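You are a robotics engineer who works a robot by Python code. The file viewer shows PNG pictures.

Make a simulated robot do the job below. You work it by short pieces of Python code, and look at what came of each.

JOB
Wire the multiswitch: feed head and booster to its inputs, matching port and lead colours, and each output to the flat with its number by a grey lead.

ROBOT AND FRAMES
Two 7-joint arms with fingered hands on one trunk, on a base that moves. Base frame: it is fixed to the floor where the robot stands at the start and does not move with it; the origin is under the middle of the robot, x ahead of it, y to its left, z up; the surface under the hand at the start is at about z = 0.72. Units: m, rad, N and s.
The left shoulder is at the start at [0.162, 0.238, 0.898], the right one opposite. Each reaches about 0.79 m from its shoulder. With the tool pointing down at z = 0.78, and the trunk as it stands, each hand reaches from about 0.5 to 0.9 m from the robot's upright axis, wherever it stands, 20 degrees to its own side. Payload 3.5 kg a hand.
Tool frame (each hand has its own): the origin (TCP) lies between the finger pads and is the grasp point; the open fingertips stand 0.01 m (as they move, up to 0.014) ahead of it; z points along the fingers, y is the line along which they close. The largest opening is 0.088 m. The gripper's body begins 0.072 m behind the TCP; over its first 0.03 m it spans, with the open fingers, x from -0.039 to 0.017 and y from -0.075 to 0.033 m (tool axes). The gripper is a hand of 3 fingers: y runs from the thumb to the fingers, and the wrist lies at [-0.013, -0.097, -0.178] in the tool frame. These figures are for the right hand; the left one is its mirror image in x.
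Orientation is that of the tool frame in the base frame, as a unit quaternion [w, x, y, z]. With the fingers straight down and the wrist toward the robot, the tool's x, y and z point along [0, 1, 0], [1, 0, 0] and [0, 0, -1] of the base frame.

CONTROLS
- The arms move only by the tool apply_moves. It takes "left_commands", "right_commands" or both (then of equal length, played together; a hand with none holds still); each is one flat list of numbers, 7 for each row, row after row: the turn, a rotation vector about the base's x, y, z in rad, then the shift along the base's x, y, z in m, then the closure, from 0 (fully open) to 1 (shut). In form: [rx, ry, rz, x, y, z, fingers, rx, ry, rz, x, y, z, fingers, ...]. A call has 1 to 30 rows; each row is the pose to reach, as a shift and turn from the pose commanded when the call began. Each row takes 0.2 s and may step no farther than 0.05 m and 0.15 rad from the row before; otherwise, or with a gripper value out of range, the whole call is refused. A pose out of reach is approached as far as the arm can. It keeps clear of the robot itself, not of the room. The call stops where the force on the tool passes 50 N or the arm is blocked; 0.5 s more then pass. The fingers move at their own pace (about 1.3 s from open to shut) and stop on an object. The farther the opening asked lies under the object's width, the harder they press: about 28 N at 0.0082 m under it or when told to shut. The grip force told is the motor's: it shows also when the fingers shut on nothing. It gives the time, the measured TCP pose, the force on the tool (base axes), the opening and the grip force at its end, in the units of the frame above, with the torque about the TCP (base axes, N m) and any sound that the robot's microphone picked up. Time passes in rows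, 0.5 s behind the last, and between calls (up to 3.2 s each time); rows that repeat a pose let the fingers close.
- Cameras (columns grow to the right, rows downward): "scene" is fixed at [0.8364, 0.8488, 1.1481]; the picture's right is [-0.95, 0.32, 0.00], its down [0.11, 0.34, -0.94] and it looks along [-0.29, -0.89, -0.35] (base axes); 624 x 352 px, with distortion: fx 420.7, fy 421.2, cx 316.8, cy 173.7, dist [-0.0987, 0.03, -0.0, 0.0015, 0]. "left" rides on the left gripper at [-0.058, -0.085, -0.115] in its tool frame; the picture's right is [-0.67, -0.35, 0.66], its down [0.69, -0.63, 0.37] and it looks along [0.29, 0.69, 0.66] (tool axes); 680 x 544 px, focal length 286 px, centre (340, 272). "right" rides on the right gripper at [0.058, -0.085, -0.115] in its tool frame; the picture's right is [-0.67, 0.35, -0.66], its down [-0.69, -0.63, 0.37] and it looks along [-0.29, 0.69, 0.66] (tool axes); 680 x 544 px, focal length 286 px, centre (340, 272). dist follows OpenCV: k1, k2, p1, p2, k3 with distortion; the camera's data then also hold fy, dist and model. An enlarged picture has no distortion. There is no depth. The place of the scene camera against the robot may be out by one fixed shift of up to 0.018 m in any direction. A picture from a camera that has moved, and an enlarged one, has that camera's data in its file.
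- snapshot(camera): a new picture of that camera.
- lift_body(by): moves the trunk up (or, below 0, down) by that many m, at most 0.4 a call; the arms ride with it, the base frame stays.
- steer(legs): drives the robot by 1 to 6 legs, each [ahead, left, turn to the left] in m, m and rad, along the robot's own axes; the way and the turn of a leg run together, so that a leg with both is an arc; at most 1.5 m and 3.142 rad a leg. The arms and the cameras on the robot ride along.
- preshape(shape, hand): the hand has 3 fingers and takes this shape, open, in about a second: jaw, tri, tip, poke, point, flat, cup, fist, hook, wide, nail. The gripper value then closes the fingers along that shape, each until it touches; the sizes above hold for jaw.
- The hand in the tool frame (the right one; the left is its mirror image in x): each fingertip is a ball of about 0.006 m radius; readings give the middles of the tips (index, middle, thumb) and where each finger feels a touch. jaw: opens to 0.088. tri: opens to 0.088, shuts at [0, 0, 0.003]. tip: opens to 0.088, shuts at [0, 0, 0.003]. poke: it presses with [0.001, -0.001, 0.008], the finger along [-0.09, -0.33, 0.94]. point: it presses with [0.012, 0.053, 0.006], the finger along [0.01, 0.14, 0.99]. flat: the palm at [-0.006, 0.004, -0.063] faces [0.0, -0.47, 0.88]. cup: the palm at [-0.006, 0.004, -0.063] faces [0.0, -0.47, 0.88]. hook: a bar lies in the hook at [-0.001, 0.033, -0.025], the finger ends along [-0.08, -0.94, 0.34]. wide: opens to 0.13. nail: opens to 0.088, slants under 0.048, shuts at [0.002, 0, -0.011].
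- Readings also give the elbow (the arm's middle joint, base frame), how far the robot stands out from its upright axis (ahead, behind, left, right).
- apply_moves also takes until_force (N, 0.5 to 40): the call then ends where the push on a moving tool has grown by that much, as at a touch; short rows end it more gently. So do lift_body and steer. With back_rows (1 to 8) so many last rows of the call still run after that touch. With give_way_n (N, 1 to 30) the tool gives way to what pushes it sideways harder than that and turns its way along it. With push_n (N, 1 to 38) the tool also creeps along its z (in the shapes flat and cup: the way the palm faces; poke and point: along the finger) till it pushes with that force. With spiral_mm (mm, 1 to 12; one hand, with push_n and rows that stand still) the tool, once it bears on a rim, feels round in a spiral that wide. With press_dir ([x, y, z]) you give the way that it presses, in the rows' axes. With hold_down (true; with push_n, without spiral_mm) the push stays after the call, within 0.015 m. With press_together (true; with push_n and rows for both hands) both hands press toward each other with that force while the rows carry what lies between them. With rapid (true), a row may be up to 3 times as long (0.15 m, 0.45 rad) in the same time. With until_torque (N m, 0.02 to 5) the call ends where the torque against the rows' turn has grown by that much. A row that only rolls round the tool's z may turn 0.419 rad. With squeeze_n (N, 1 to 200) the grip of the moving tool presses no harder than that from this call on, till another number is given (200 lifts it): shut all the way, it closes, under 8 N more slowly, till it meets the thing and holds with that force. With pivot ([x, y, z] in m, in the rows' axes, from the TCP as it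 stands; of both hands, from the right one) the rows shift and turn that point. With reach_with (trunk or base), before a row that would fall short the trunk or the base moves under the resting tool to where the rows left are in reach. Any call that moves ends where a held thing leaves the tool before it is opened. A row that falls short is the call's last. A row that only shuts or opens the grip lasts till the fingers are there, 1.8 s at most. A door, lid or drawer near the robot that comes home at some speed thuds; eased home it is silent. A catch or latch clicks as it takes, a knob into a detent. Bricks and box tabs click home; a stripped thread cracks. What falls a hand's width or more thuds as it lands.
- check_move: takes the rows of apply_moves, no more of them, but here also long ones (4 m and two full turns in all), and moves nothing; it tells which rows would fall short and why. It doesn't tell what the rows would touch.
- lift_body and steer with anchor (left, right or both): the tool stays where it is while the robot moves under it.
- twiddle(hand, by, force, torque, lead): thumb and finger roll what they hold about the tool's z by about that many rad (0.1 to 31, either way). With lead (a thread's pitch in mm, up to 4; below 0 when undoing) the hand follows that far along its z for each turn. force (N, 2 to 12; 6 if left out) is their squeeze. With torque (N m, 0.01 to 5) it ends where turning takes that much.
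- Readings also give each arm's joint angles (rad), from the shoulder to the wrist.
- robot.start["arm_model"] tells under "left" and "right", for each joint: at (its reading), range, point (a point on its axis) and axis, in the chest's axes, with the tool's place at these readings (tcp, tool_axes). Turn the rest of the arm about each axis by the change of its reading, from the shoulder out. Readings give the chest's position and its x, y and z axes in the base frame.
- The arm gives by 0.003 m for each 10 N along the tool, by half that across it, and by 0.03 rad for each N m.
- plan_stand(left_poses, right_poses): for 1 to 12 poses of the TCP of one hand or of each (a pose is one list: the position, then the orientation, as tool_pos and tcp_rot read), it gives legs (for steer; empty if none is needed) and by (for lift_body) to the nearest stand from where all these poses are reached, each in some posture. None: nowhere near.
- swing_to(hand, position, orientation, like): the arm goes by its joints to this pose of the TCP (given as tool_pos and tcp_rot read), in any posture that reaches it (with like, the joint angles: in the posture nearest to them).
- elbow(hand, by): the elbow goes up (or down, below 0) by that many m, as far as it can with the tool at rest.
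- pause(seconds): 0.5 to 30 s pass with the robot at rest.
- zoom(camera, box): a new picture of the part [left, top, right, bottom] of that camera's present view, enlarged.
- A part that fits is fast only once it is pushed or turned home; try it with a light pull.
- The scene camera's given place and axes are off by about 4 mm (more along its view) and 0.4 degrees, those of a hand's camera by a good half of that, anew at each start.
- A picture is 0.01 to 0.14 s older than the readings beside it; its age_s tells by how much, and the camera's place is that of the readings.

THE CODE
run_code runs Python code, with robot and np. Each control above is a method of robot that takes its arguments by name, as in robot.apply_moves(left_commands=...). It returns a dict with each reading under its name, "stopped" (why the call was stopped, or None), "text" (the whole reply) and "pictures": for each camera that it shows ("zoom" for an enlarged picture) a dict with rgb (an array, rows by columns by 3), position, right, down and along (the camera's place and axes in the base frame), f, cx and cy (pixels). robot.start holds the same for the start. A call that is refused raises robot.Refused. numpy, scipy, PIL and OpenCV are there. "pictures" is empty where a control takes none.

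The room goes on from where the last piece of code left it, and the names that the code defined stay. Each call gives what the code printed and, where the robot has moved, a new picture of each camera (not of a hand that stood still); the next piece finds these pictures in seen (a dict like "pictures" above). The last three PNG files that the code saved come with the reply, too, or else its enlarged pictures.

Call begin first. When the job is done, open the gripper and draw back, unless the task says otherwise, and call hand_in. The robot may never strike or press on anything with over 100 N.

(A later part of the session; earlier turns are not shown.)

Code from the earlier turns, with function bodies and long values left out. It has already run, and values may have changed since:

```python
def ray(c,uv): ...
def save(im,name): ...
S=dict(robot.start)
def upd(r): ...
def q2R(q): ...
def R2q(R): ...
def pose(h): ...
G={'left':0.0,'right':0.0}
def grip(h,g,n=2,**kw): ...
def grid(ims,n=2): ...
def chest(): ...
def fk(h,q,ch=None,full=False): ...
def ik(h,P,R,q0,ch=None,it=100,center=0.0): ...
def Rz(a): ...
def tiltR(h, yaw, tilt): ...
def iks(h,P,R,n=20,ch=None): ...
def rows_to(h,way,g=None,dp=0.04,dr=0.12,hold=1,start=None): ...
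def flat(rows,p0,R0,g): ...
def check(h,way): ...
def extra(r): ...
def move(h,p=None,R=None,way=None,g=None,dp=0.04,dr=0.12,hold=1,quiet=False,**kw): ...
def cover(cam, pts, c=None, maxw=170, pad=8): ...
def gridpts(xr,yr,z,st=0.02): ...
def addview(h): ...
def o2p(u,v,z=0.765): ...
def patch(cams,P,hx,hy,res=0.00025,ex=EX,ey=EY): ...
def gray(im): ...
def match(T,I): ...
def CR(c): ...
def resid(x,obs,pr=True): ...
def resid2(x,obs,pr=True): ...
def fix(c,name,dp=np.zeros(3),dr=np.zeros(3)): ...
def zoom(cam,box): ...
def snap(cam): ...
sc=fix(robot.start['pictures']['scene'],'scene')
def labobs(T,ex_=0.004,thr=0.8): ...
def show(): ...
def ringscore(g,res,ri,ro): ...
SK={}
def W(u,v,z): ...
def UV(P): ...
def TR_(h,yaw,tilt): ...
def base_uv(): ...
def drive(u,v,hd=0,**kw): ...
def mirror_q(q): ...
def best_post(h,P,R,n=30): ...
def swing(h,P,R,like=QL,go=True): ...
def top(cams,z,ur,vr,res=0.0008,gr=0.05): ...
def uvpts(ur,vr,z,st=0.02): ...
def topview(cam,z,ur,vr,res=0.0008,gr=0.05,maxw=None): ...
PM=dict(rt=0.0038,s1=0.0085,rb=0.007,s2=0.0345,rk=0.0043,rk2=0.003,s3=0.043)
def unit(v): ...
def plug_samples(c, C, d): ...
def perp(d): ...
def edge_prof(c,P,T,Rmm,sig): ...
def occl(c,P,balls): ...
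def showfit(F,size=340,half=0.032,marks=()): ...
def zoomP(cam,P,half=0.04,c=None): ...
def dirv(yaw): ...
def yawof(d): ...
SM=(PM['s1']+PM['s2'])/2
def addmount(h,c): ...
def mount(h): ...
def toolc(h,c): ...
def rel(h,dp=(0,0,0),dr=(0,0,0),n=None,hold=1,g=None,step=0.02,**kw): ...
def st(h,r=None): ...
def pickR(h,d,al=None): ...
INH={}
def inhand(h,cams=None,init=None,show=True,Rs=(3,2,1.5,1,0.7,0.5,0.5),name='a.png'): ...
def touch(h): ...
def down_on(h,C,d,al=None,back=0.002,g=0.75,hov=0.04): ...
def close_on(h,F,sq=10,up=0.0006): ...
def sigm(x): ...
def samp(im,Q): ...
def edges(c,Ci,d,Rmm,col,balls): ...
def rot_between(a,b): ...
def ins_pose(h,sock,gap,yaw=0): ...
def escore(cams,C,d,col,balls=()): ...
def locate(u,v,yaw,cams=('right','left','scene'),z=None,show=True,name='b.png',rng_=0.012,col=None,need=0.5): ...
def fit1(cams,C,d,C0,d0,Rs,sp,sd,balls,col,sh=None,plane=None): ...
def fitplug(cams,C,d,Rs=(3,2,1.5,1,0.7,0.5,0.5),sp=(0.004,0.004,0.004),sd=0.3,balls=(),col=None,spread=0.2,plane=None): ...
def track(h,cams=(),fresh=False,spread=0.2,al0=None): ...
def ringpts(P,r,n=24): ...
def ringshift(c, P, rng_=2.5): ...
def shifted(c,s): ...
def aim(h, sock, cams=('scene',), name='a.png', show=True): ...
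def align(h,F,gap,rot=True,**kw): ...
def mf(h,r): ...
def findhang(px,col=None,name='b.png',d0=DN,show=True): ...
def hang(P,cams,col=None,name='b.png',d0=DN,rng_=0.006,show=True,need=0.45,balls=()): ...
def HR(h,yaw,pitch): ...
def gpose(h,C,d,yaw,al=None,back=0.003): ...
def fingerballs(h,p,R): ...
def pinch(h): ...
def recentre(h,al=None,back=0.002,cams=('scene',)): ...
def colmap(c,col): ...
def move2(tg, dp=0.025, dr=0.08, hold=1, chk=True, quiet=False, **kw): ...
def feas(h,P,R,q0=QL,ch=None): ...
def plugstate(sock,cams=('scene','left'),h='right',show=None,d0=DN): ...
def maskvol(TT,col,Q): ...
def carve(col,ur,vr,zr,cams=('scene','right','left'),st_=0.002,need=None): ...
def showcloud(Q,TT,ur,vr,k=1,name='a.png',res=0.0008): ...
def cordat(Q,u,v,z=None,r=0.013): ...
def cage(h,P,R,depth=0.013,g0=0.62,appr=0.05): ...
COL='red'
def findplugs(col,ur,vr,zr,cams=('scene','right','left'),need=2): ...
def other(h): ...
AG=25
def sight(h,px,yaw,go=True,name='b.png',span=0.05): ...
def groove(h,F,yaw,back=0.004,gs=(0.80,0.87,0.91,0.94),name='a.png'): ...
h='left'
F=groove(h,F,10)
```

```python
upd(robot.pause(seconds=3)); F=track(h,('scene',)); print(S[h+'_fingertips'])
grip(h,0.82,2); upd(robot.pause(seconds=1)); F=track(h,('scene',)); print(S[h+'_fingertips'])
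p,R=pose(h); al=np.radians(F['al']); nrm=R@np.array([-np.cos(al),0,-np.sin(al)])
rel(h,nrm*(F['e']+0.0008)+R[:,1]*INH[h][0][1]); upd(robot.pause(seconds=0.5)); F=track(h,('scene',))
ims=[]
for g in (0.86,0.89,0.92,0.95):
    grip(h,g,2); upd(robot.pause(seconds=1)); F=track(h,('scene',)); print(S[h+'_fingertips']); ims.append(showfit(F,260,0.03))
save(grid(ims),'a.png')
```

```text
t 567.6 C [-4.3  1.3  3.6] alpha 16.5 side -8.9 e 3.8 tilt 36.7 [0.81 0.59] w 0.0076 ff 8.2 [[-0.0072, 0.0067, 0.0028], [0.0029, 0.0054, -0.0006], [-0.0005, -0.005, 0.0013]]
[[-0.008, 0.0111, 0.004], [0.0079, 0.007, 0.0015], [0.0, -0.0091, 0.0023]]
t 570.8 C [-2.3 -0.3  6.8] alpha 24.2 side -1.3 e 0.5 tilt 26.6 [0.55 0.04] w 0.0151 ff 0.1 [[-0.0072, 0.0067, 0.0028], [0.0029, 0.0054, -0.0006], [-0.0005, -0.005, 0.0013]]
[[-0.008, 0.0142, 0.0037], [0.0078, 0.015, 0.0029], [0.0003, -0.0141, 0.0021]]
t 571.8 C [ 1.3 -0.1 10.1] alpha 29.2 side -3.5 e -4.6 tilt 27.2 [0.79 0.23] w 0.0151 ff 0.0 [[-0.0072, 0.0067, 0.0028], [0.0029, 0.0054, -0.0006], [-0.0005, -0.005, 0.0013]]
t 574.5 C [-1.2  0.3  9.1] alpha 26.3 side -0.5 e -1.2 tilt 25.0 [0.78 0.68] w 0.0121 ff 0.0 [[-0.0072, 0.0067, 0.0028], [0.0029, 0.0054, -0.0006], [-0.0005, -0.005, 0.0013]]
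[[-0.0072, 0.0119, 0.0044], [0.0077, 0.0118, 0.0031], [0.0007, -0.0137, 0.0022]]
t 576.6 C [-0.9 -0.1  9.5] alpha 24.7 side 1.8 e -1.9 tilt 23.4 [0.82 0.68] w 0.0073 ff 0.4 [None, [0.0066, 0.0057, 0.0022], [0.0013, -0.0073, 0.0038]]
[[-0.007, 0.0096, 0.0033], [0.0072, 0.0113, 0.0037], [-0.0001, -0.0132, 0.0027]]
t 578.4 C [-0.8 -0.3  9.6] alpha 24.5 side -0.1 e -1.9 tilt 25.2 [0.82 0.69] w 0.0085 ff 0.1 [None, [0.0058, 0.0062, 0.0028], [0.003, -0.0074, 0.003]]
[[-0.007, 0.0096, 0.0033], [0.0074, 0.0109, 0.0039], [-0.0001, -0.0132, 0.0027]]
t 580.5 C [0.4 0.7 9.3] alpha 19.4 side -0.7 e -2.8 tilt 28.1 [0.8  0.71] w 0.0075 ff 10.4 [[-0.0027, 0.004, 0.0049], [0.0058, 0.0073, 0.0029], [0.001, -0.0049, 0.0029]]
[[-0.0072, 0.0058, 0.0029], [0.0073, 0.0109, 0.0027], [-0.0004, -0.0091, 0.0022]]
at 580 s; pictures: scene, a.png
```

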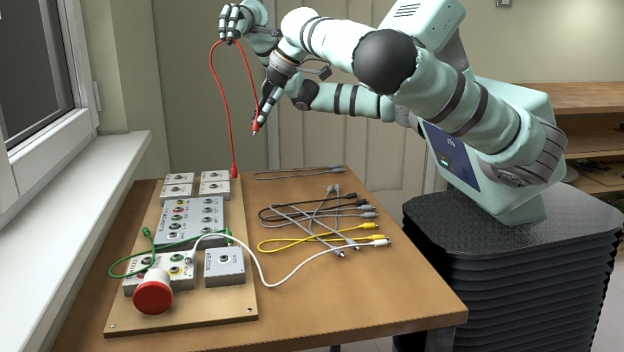

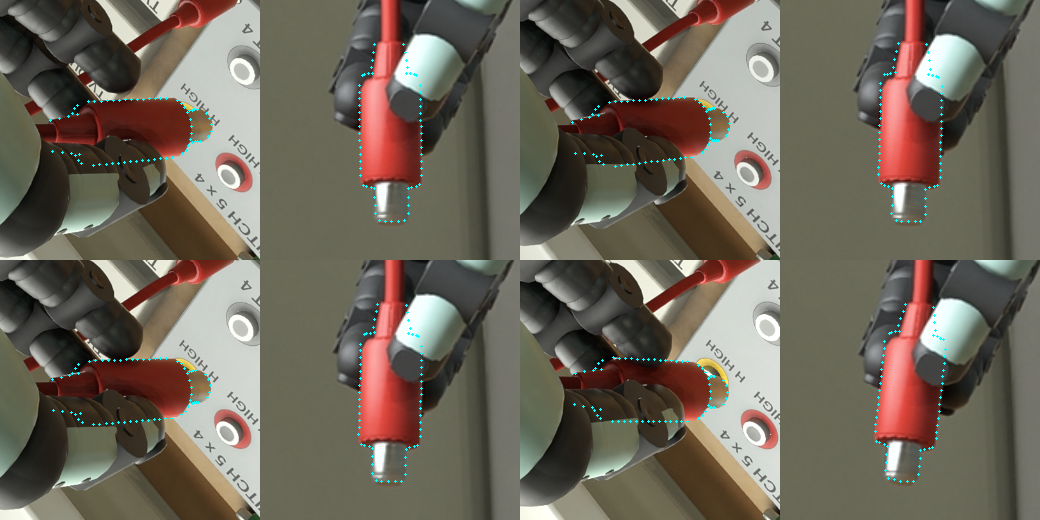

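```python
def servo(h,want_s,cams=('scene',),tol=0.0007,n=4,e0=0.0003):
    # put the plug axis through the pinch centre, with the pinch at want_s from the pin's end
    sx=1 if h=='right' else -1
    for i in range(n):
        c0=snap(h); p,R=toolc(h,c0); Ct,dt=INH[h]
        F=hang(p+R@Ct,(h,)+tuple(cams),d0=R@dt,rng_=0.003,balls=fingerballs(h,p,R),need=0.3,show=False)
        Ct=R.T@(F['C']-p); dt=R.T@F['d']; nx=unit(np.array([sx,0,0])-dt*dt[0]*sx)
        e=Ct-dt*(want_s-SM)-np.array([0,0,0.003])-nx*e0; print('  off',(e*1000).round(1))
        INH[h]=(Ct,dt)
        if np.linalg.norm(e)<tol: break
        rel(h,R@e); INH[h]=(Ct-e,dt); upd(robot.pause(seconds=0.8))
    return F
grip(h,0.80,2); upd(robot.pause(seconds=1.5))
F=servo(h,0.0385,tol=0.001)
ims=[]
for g in (0.88,0.94,0.97,1.0):
    grip(h,g,2,squeeze_n=6); upd(robot.pause(seconds=1)); F=track(h,('scene',)); print(S[h+'_fingertips']); ims.append(showfit(F,260,0.035))
save(grid(ims),'a.png')
```

```text
hang [0.6747 0.0771 0.9253] lean [ 4.2 24.2] [0.77 0.7 ] [[-0.0, -0.5]]
  off [ 9.1  3.  -7.1]
hang [0.6766 0.0731 0.9239] lean [ 4.4 23.2] [0.8  0.69] [[0.2, -0.3]]
  off [1.7 5.1 1.2]
hang [0.6764 0.0745 0.925 ] lean [ 4.4 23.6] [0.85 0.65] [[0.0, -0.4]]
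  off [-0.2 -1.7  0. ]
hang [0.6764 0.0744 0.9254] lean [ 4.2 23.6] [0.84 0.67] [[0.6, 0.1]]
  off [-1.  -1.5 -1.4]
t 592.2 C [-7.4 -0.2 18.6] alpha 25.9 side -0.1 e -0.6 tilt 24.9 [0.86 0.69] w 0.0111 ff 0.1 [[-0.0027, 0.004, 0.0049], [0.0058, 0.0073, 0.0029], [0.001, -0.0049, 0.0029]]
[[-0.0075, 0.0115, 0.0027], [0.0072, 0.0108, 0.0028], [-0.0001, -0.012, 0.0019]]
t 594.4 C [-4.9  1.9 18.9] alpha 22.7 side 2.8 e -1.9 tilt 23.5 [0.8  0.19] w 0.0017 ff 0.7 [None, [0.0043, 0.0037, 0.0029], [0.0015, -0.001, 0.0025]]
[[-0.0072, 0.0062, 0.0029], [0.0068, 0.0086, 0.0022], [-0.0004, -0.0071, 0.0034]]
t 596.4 C [-6.7  0.6 19.9] alpha 24.0 side 1.1 e -1.1 tilt 24.5 [0.92 0.66] w 0.0036 ff 0.1 [None, [0.0043, 0.0037, 0.0029], [0.0015, -0.001, 0.0025]]
[[-0.0067, 0.0071, 0.0041], [0.0071, 0.0068, 0.0026], [-0.0004, -0.0092, 0.0016]]
t 598.3 C [-4.8  1.7 21.5] alpha 16.7 side 3.6 e -1.1 tilt 26.2 [0.88 0.67] w 0.0 ff 4.1 [[-0.0027, 0.0026, 0.0063], [0.0038, 0.0031, 0.0043], [0.0002, -0.0016, 0.0032]]
[[-0.0068, 0.0013, 0.0035], [0.0067, 0.0051, 0.0039], [-0.001, -0.0057, 0.0031]]
at 598 s; pictures: scene, left, a.png
```

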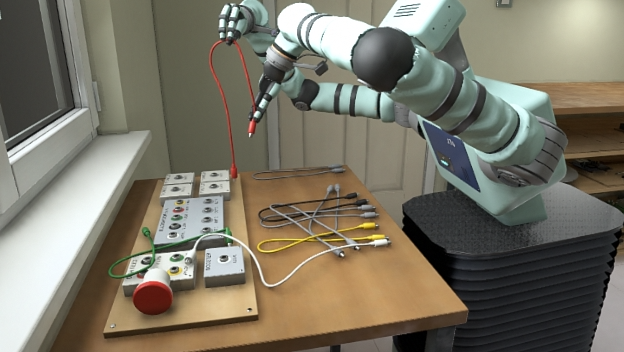

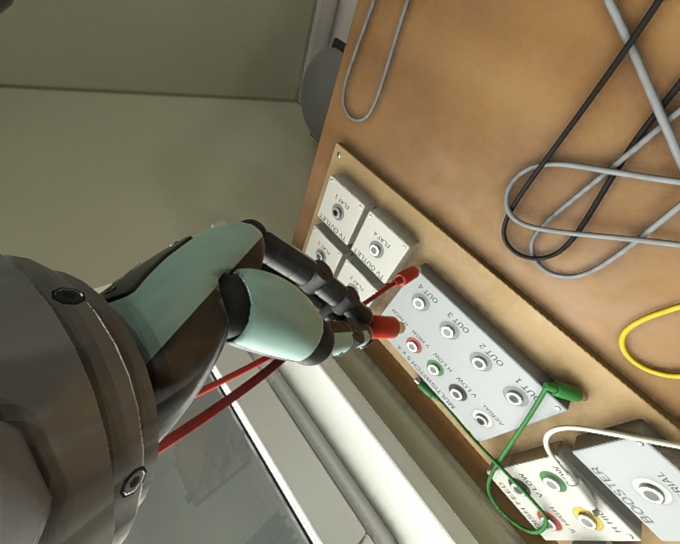

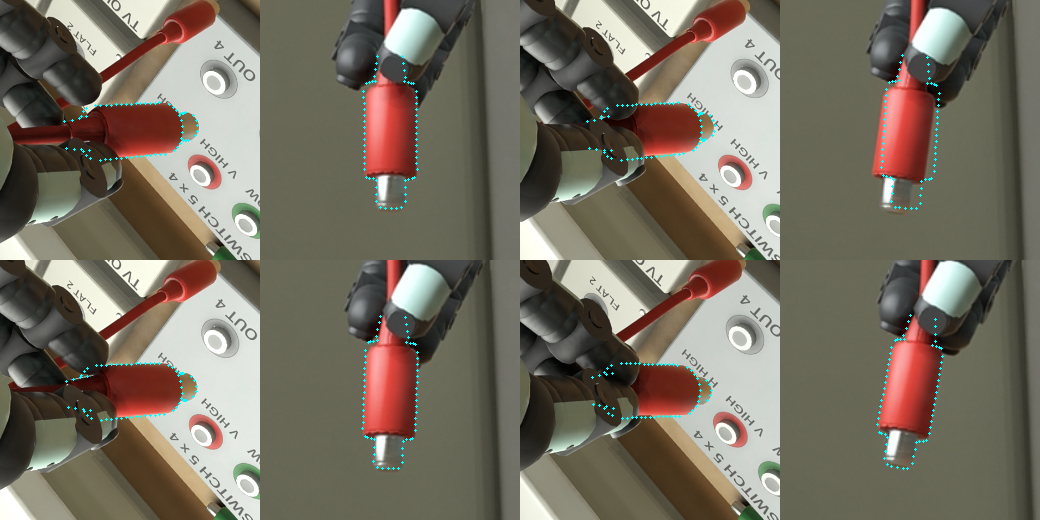

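```python
move2({'right':[(W(0.735,0.04,1.095),HR('right',-20,70))]},dp=0.015)
grip('right',0.90,2,squeeze_n=200); grip('right',0.96,2); st('right')
F=track(h,('scene',))
P,R=ins_pose(h,'m_red',0.0,yaw=20); p,_=pose(h)
move2({'left':[(p+W(0.02,0.01,-0.03),R),(p+W(0.05,0.02,-0.075),R)]},dp=0.008,dr=0.04); st(h); st('right')
F=track(h,('scene',)); print(S[h+'_fingertips'])
save(grid([showfit(F,350,0.035),zoomP('right',pose('right')[0],0.04)['rgb'][100:450]]),'a.png')
```

```text
right [0.7351 0.0389 1.0952] err 0.0011 0.3 F [0.0, 0.0, -0.7] q [ 1.54  0.83 -0.09  1.53 -1.4   0.91  2.34]
right [0.7352 0.0392 1.096 ] F [0.4, -0.5, -0.1] T [0.0, -0.03, 0.0] w 0.0067 ff 9.6 tips [0.0071, 0.0078, 0.003] [0.0001, -0.0061, 0.0019] 
t 602.6 C [-5.   1.5 21.1] alpha 17.0 side 3.2 e -0.9 tilt 26.4 [0.9  0.67] w 0.0 ff 3.8 [[-0.0034, 0.0017, 0.0063], [0.0037, 0.0031, 0.0044], [-0.0002, -0.0024, 0.0031]]
left [0.6883 0.0749 0.9199] err 0.0644 5.9 F [-0.2, 0.2, 0.2] q [ 2.33  0.72 -1.25  1.49 -2.01  1.48  2.67]
stopped in row 12 (right hand): the held thing left the tool; the commanded pose is now the measured one
Traceback (most recent call last):
  File "code69", line 6, in <module>
    move2({'left':[(p+W(0.02,0.01,-0.03),R),(p+W(0.05,0.02,-0.075),R)]},dp=0.008,dr=0.04); st(h); st('right')
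    ~~~~~^^^^^^^^^^^^^^^^^^^^^^^^^^^^^^^^^^^^^^^^^^^^^^^^^^^^^^^^^^^^^^^^^^^^^^^^^^^^^^^^
  File "code52", line 25, in move2
    if bad: print(extra(r)); raise RuntimeError('move2 fell short')
                             ^^^^^^^^^^^^^^^^^^^^^^^^^^^^^^^^^^^^^^
RuntimeError: move2 fell short
at 606 s; pictures: scene, right, left, 1042_zoom.png, 1043_zoom.png
```

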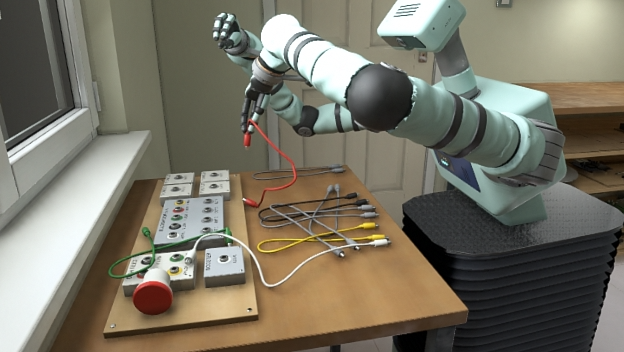

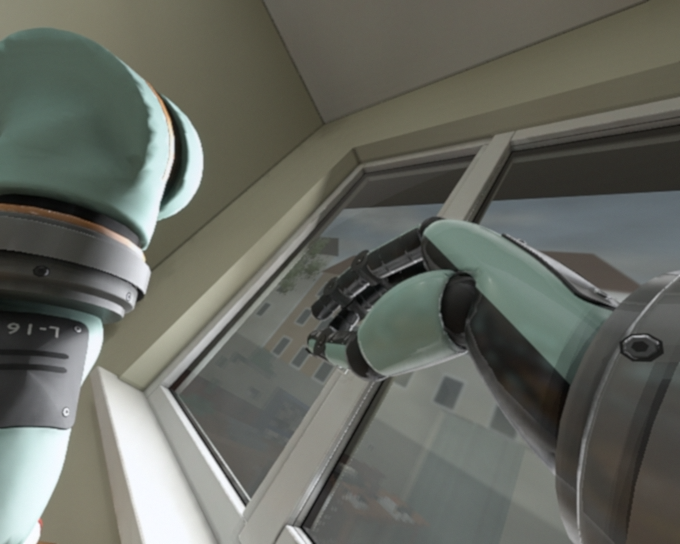

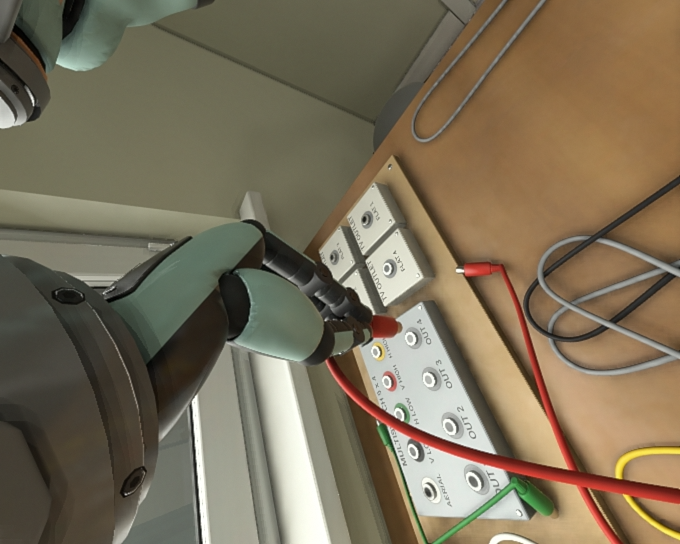

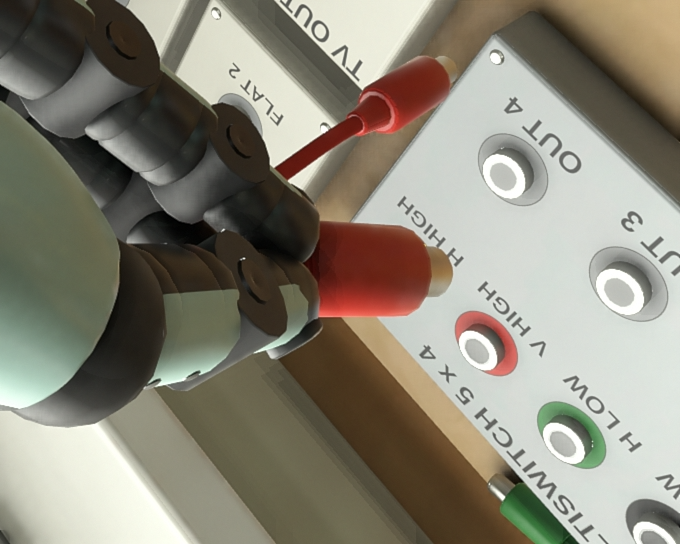

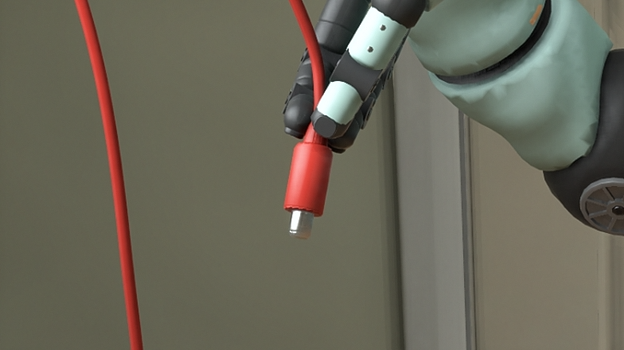

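```python
grip('right',0.6,2)
F=track(h,('scene',))
P,R=ins_pose(h,'m_red',0.025,yaw=20)
move2({'right':[(W(0.74,-0.06,1.02),HR('right',-20,30)),(W(0.79,-0.09,0.90),TR_('right',-15,15))],'left':[(P+W(-0.05,0.01,0.05),R),(P,R)]},dp=0.02)
F=aim(h,'m_red',('scene','right'),'c.png')
r=align(h,F,0.006); F=aim(h,'m_red',('scene','right'))
```

```text
t 609.5 C [-2.9  0.1 22. ] alpha 19.5 side 19.8 e -4.6 tilt 13.1 [0.26 0.64] w 0.0 ff 4.3 [[-0.0031, 0.0016, 0.0049], [0.0045, 0.0031, 0.0035], [-0.0005, -0.0012, 0.0031]]
left hand would fall short: row 12, 13, 14, 15, 16, 17 (row 12: the arm is stretched; short by 0.007 m and 0.0 rad; no clear posture reaches the last pose from here; it does with the base 0.1 m ahead and 0.0 to the left; it does with the tool turned by [-0.262, -0.384, -0.244] rad about the base axes; with reach_with the robot looks for a place from which the rows are in reach)
left fingertips at the last pose, as now bent (base frame): [[0.844, -0.009, 0.822], [0.859, -0.009, 0.824], [0.847, -0.001, 0.827]]
right fingertips at the last pose, as now bent (base frame): [[0.779, -0.15, 0.895], [0.791, -0.156, 0.898], [0.768, -0.197, 0.897]]
Traceback (most recent call last):
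  File "code70", line 5, in <module>
    move2({'right':[(W(0.74,-0.06,1.02),HR('right',-20,30)),(W(0.79,-0.09,0.90),TR_('right',-15,15))],'left':[(P+W(-0.05,0.01,0.05),R),(P,R)]},dp=0.02)
    ~~~~~^^^^^^^^^^^^^^^^^^^^^^^^^^^^^^^^^^^^^^^^^^^^^^^^^^^^^^^^^^^^^^^^^^^^^^^^^^^^^^^^^^^^^^^^^^^^^^^^^^^^^^^^^^^^^^^^^^^^^^^^^^^^^^^^^^^^^^^^^^^^^^
  File "code52", line 15, in move2
    if not t.startswith('every'): print(t); raise RuntimeError('unreachable')
                                            ^^^^^^^^^^^^^^^^^^^^^^^^^^^^^^^^^
RuntimeError: unreachable
at 610 s; pictures: scene, right, 1049_zoom.png, 1050_zoom.png
```

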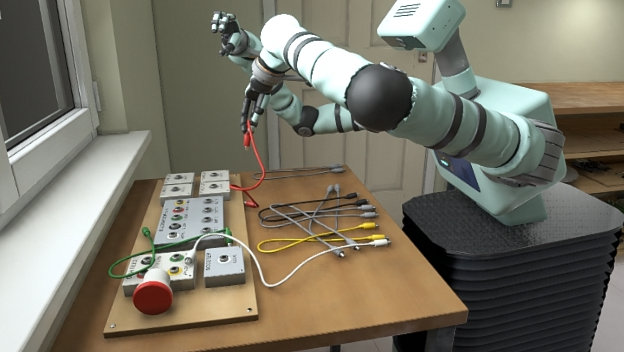

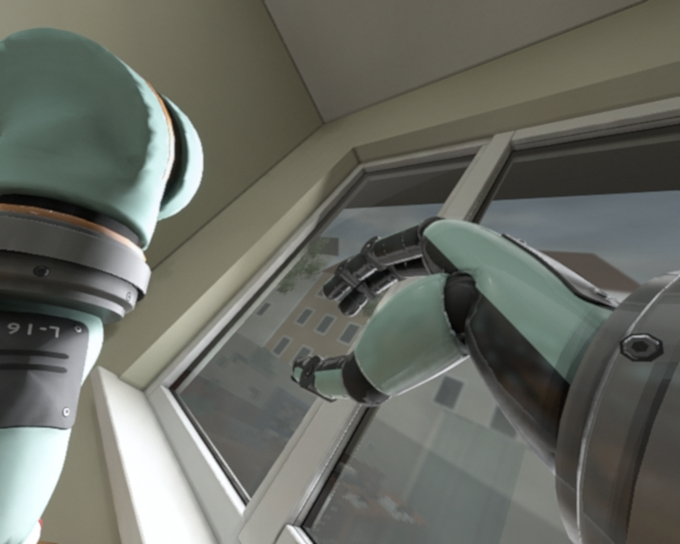

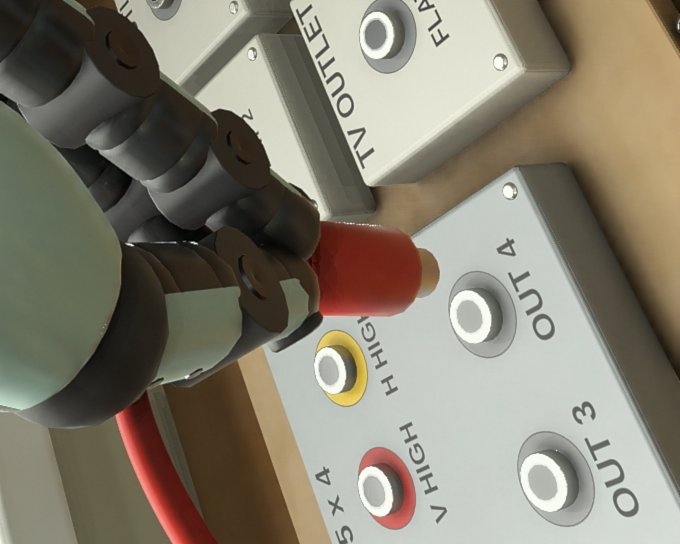

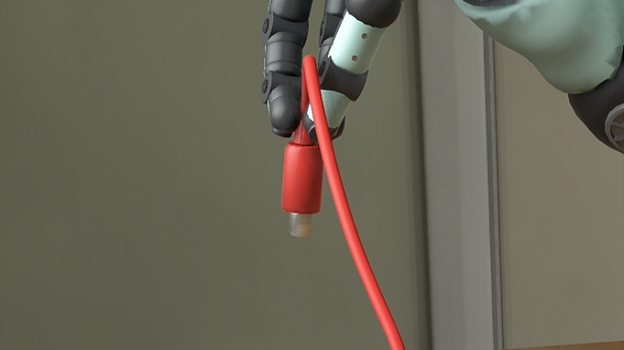

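```python
move2({'right':[(W(0.74,-0.08,1.03),HR('right',-20,30)),(W(0.76,-0.10,0.95),TR_('right',-15,15))]},dp=0.03)
p,R=pose(h); F=hang(p+R@INH[h][0],('scene','right','left'),d0=R@INH[h][1],need=0.2,balls=fingerballs(h,p,R)); print(R.T@(F['C']-p),R.T@F['d'])
save(showfit(F,400,0.045),'b.png')
```

```text
right [ 0.7608 -0.1007  0.949 ] err 0.0015 0.2 F [-0.9, -0.5, 0.9] q [ 1.96  1.21 -0.82  1.26 -1.84  1.76  1.8 ]
hang [0.6933 0.0756 0.8963] lean [6.7 4.1] [0.63 0.66 0.7 ] [[-1.3, -0.6], [2.2, 0.0]]
[-0.004   0.0035  0.0232] [-0.2302  0.0868  0.9693]
at 613 s; pictures: scene, right, b.png
```

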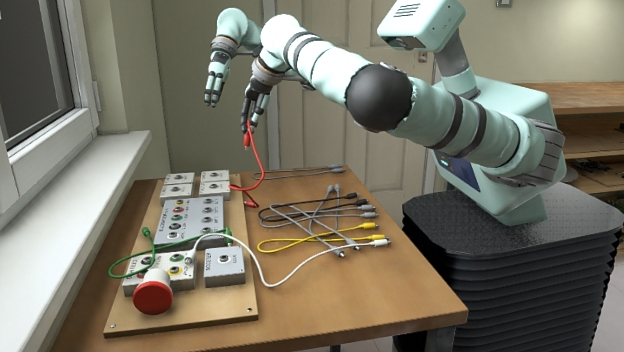

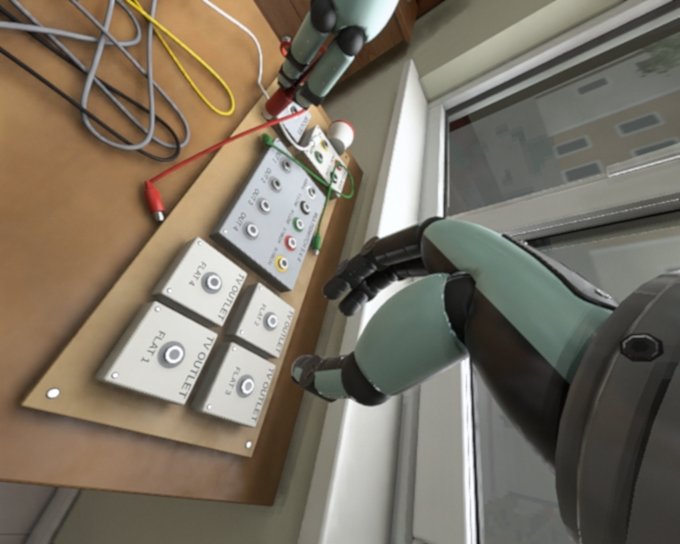

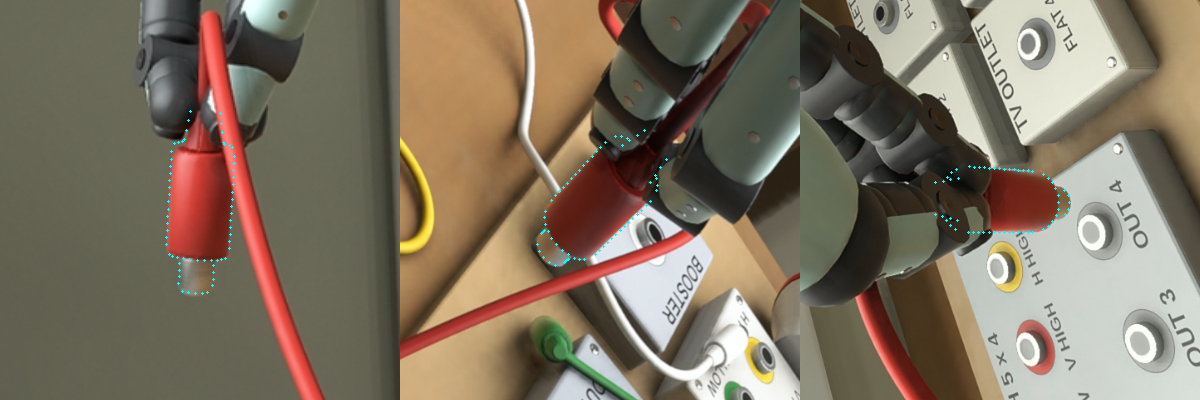

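```python
INH[h]=(R.T@(F['C']-p),R.T@F['d'])
drive(0.094,0.135)
def aim(h,sock,cams=('scene',),name='a.png',show=True,spread=0.12):
    c0=snap(h); p,R=toolc(h,c0); C=p+R@INH[h][0]; mid=(C+SK[sock])/2; half=0.03+np.linalg.norm(C-SK[sock])/2
    cs=[c for c in [zoomP(k,mid,half) for k in cams]+[zoomP(h,mid,half,c=c0)] if c is not None]; cs2=[]; info=[]
    for c in cs:
        s,q=ringshift(c,SK[sock]) if c['name']!='scene' else (np.zeros(2),99); info.append(round(float(q)))
        cs2.append(shifted(c,s) if q>13 else c)
    dp=cs2[-1]['position']-cs[-1]['position']; p=p+dp
    F=fitplug(cs2,C+dp,R@INH[h][1],sp=(0.003,)*3,sd=0.2,balls=fingerballs(h,p,R),spread=spread)
    p=p-cs2[-1]['right']*F['sh'][-1,0]-cs2[-1]['down']*F['sh'][-1,1]
    INH[h]=(R.T@(F['C']-p),R.T@F['d']); F['tip']=F['C']+F['d']*SM; F['err']=F['tip']-SK[sock]; F['p']=p; F['R']=R
    sx=1 if h=='right' else -1; dt=INH[h][1]; al=np.arctan2(sx*dt[0],dt[2])
    print('t',S['clock'],'tip-sock',(UV(F['err'])*1000).round(1),'lean',np.degrees(UV(F['d'])[:2]).round(1),'alpha %.0f side %.0f'%(np.degrees(al),np.degrees(dt[1])),(INH[h][0]*1000).round(1),F['q'],info)
    if show: save(showfit(F,300,0.036,marks=list(ringpts(SK[sock],0.0072,4)[0])),name)
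    return F
P,R=ins_pose(h,'m_red',0.025,yaw=20)
move2({'right':[(W(0.79,-0.10,0.93),TR_('right',-15,15)),(W(0.83,-0.09,0.89),TR_('right',-15,15))],'left':[(P+W(-0.05,0.01,0.05),R),(P,R)]},dp=0.02)
F=aim(h,'m_red',('scene','right'),'c.png')
r=align(h,F,0.006); F=aim(h,'m_red',('scene','right'))
```

```text
base [0.088 0.131 0.012]  
right [ 0.8306 -0.0882  0.8888] err 0.0022 0.3 F [0.6, -0.1, 0.4] q [ 1.9   1.09 -0.85  1.11 -1.86  1.65  1.74]
left [0.8477 0.0941 0.8313] err 0.0015 0.3 F [0.3, -0.3, 0.0] q [ 2.16  0.46 -1.22  0.73 -1.84  1.35  2.18]
t 617.8 tip-sock [ 3.8 -0.4 25.4] lean [ 3.2 -0.9] alpha 11 side 7 [-3.3  4.7 22.6] [0.82 0.76 0.72] [99, 22, 22]
t 618.8 tip-sock [-0.1  0.1  6. ] lean [-0.   0.8] alpha 10 side 6 [-2.9  5.3 23.7] [0.79 0.7  0.75] [99, 18, 17]
at 619 s; pictures: scene, right, left, c.png, a.png
```

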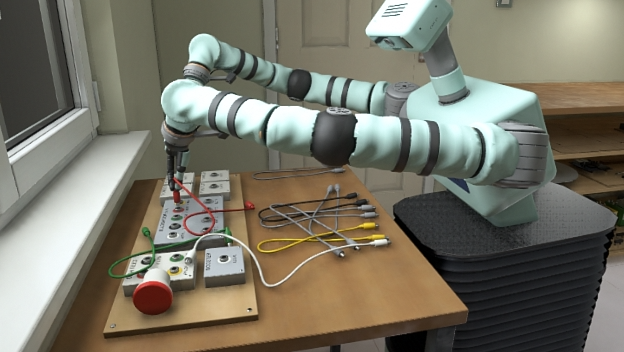

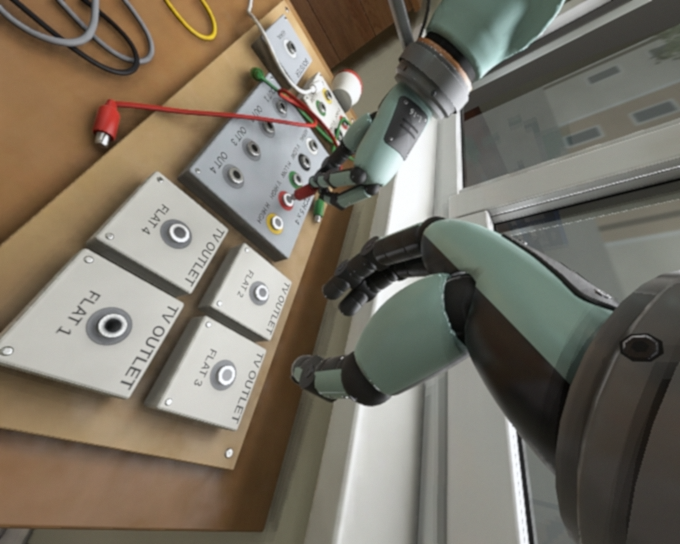

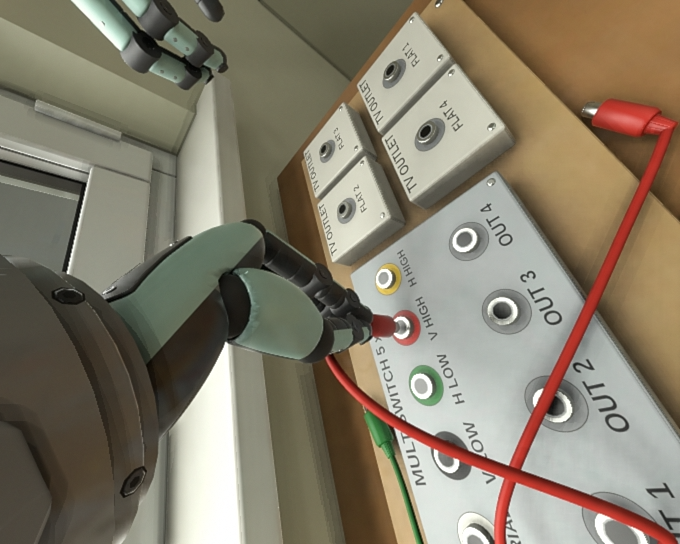

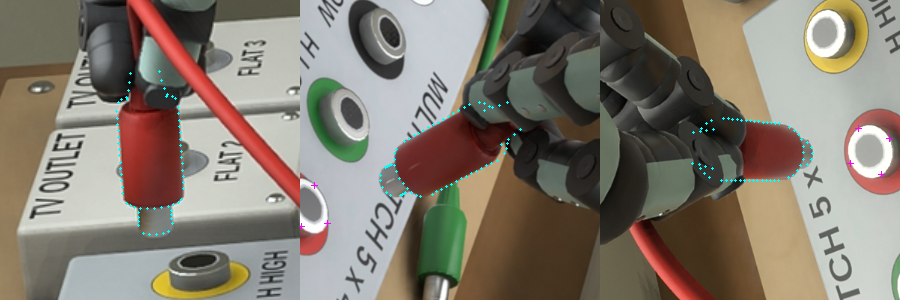

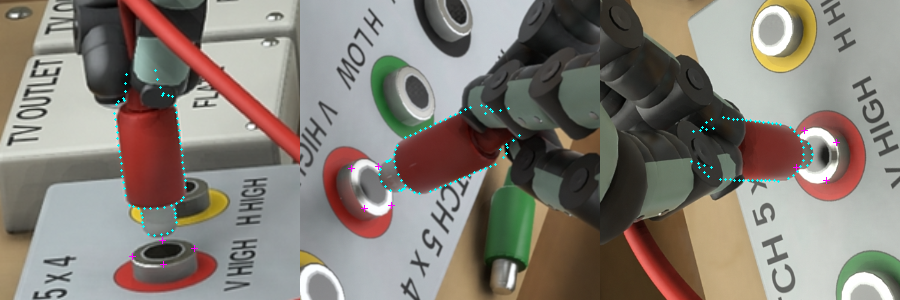

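```python
r=align(h,F,0.0,rot=False)
z0=pose(h)[0][2]; ims=[]
for i in range(14):
    r=rel(h,[0,0,-0.002],hold=2); f=mf(h,r)
    print(i,round((pose(h)[0][2]-z0)*1000,1),UV(np.array(f)).round(1),S[h+'_finger_force'],(np.array(S[h+'_fingertips'])[:,:2]*1000).round(0).ravel(),extra(r))
    if i%2 or f[2]>9:
        F=aim(h,'m_red',('scene','right'),show=False,spread=0); ims.append(showfit(F,220,0.03)[:,:440])
        if np.degrees(np.arccos(-F['d'][2]))>10: break
    if r['stopped'] or f[2]>22 or np.hypot(f[0],f[1])>6: break
save(grid(ims[-6:],3),'a.png')
```

```text
0 -0.5 [0.1 0.  2.3] 6.0 [-6.  2.  8.  4. -2. -4.] 
1 -0.9 [-0.4 -0.2  3.8] 6.4 [-6.  2.  8.  4. -2. -4.] 
t 620.7 tip-sock [-0.   0.1 -1.8] lean [1.1 2.7] alpha 9 side 4 [-2.5  4.8 23. ] [0.78 0.67 0.82] [99, 15, 15]
2 -2.7 [-0.6 -0.8  5.9] 6.5 [-6.  2.  8.  4. -2. -4.] 
3 -3.0 [-0.4 -0.5  7.6] 6.2 [-6.  2.  8.  4. -2. -4.] 
t 622.1 tip-sock [ 0.1 -0.  -3.1] lean [1.6 1.5] alpha 9 side 6 [-2.2  5.1 22.8] [0.73 0.71 0.74] [99, 14, 12]
4 -4.9 [-0.4 -0.4  9.5] 5.5 [-6.  2.  8.  3. -2. -4.] 
t 622.8 tip-sock [ 0.   0.1 -3.7] lean [1.2 3.7] alpha 8 side 3 [-1.9  5.1 22.7] [0.72 0.63 0.73] [99, 12, 12]
5 -6.9 [-0.7 -0.9 12. ] 5.6 [-7.  0.  8.  4. -2. -4.] 
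t 623.5 tip-sock [ 0.2 -1.  -4.8] lean [1.6 2.9] alpha 8 side 4 [-2.2  4.7 21.8] [0.64 0.6  0.75] [99, 12, 13]
6 -9.4 [-0.6 -0.3  8.9] 6.6 [-7.  1.  8.  4. -2. -4.] heard: snap
7 -9.8 [-0.2 -0.  10.6] 5.9 [-7.  0.  8.  4. -2. -4.] 
t 624.9 tip-sock [ 0.2  0.1 -8.1] lean [1.2 3.1] alpha 9 side 4 [-2.3  4.7 22. ] [0.57 0.53 0.6 ] [99, 9, 11]
8 -10.3 [ 0.6  0.3 14.8] 5.6 [-7.  0.  8.  4. -2. -4.] 
t 625.6 tip-sock [ 0.3  0.8 -8.4] lean [2.7 1.9] alpha 8 side 5 [-2.   4.6 21.2] [0.59 0.56 0.56] [99, 9, 10]
9 -10.6 [ 2.5  0.5 19. ] 5.8 [-7.  0.  8.  4. -3. -6.] 
t 626.3 tip-sock [ 0.3  0.6 -8.3] lean [3.2 1.5] alpha 8 side 6 [-1.8  4.2 20.9] [0.62 0.56 0.59] [99, 9, 11]
10 -11.2 [ 1.1  0.6 21.9] 5.5 [-6. -1.  9.  2. -2. -6.] 
t 627.2 tip-sock [ 0.4 -0.1 -8.7] lean [3.3 1.2] alpha 7 side 6 [-1.6  3.8 21. ] [0.63 0.57 0.57] [99, 9, 11]
11 -11.3 [ 1.2 -0.2 25.6] 6.1 [-6. -1.  9.  2. -2. -6.] 
t 627.8 tip-sock [ 0.5 -1.  -9.1] lean [3.3 1.4] alpha 7 side 6 [-1.4  4.  21.4] [0.62 0.59 0.55] [99, 9, 10]
at 628 s; pictures: scene, left, a.png
```

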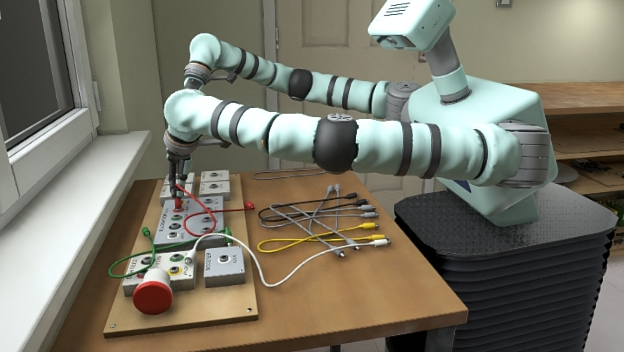

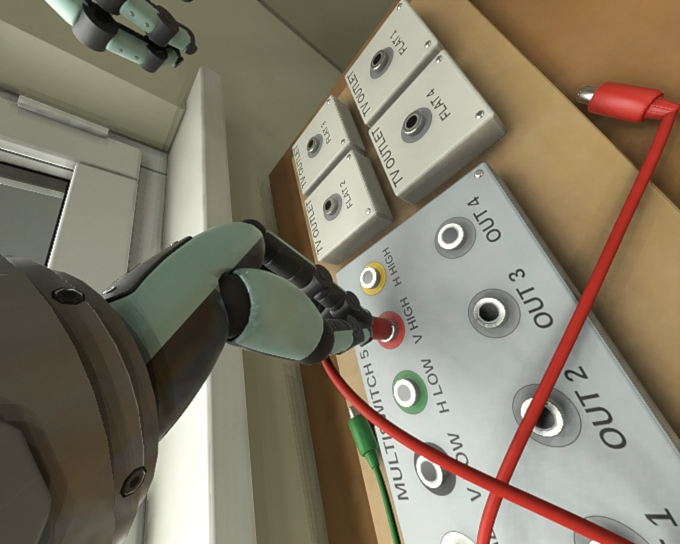

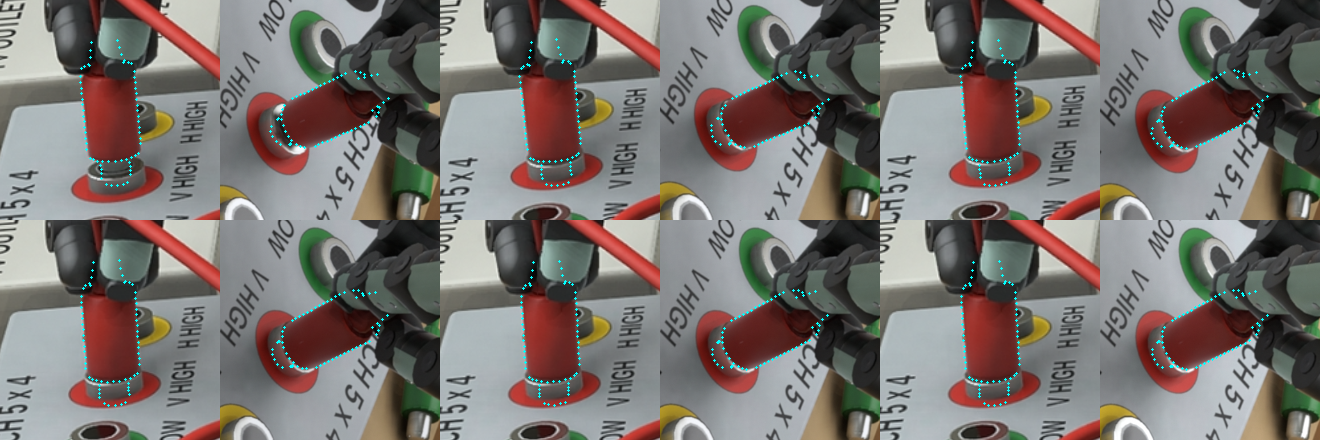

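```python
def release(h,unload=0.011,up=0.08,g=0.72):
    for i in range(3):
        f=np.array(upd(robot.pause(seconds=0.5))[h+'_mean force'])
        if f[2]<2.5: break
        rel(h,[0,0,min(unload,(f[2]-1)*0.00055)])
    grip(h,g,2,squeeze_n=200); r=rel(h,[0,0,up],step=0.012,until_force=4); st(h,r)
release(h)
def seated(sock,cams=('scene','left','right'),col=None,name='b.png'):
    F=hang(SK[sock]+[0,0,0.0126],cams,col=col,rng_=0.0,need=0.1,name=name); print(sock,'gap %.1f'%(((F['C']+F['d']*(SM-PM['s1']))[2]-SK[sock][2])*1000)); return F
F=seated('m_red')
save(zoom('scene',[90,150,330,320])['rgb'],'a.png')
```

```text
left [0.846  0.0928 0.8728] F [0.2, 0.1, -0.4] T [-0.01, -0.02, 0.0] w 0.0258 ff 0.0 tips [-0.0069, 0.0187, 0.0028] [0.0007, -0.0199, 0.002]  
hang [0.8485 0.0926 0.7747] lean [-1.2  3.8] [0.66 0.65 0.61] [[-0.3, -0.4], [0.2, -0.6]]
m_red gap 0.5
at 635 s; pictures: scene, left, b.png, a.png
```

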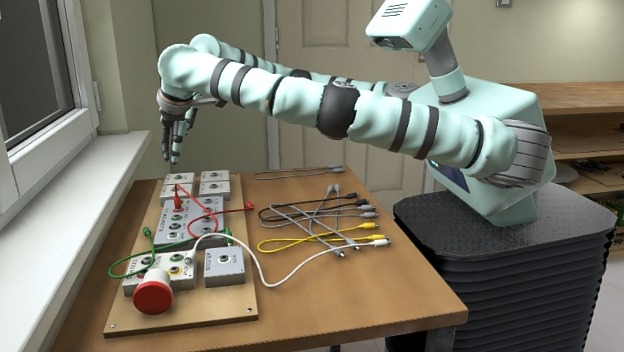

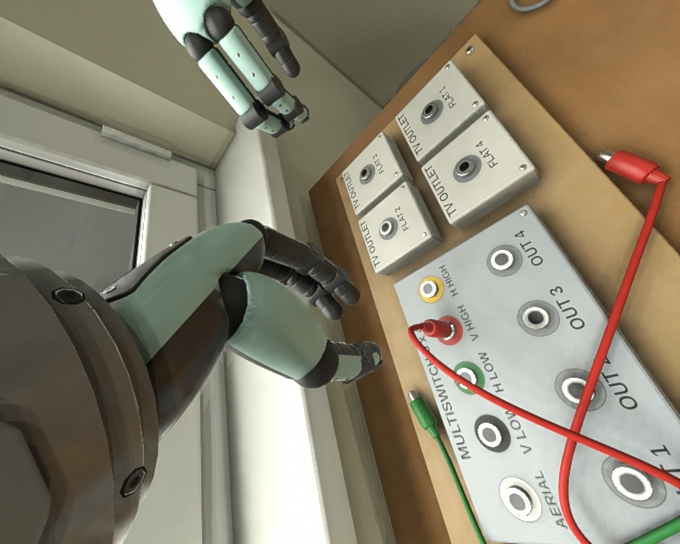

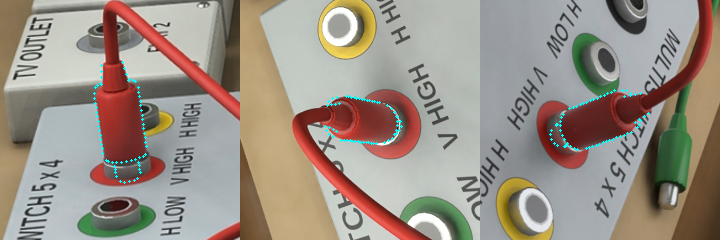

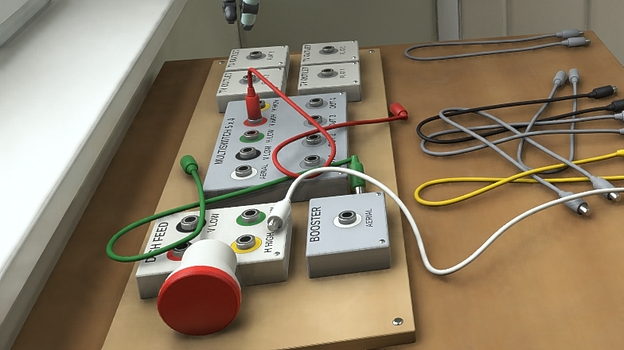

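```python
VIEWP={'right':(W(0.72,-0.06,1.0),TR_('right',-25,5)),'left':(W(0.72,0.42,1.0),TR_('left',25,5))}
def viewpose(hs=('right','left')): 
    move2({k:[VIEWP[k]] for k in hs},dp=0.04,dr=0.12,quiet=True)
    for k in hs:
        if G[k]>0.1: grip(k,0.0,2,squeeze_n=200)
rel('left',[0,0,0.08],step=0.04); viewpose()
def survey(ur=(0.38,0.98),vr=(-0.22,0.48),z=0.735,res=0.001,name='a.png'):
    ims=[topview(k,z,ur,vr,res,0.05,maxw=260)[0] for k in ('left','right')]; save(np.hstack(ims),name)
survey(ur=(0.62,1.0),vr=(-0.02,0.46),z=0.76,res=0.0007)
ur,vr=(0.70,0.99),(0.08,0.40)
Q,TT=carve('green',ur,vr,(0.722,0.83)); showcloud(Q,TT,ur,vr,res=0.0006,name='b.png')
```

```text
at 646 s; pictures: scene, right, left, a.png, b.png
```

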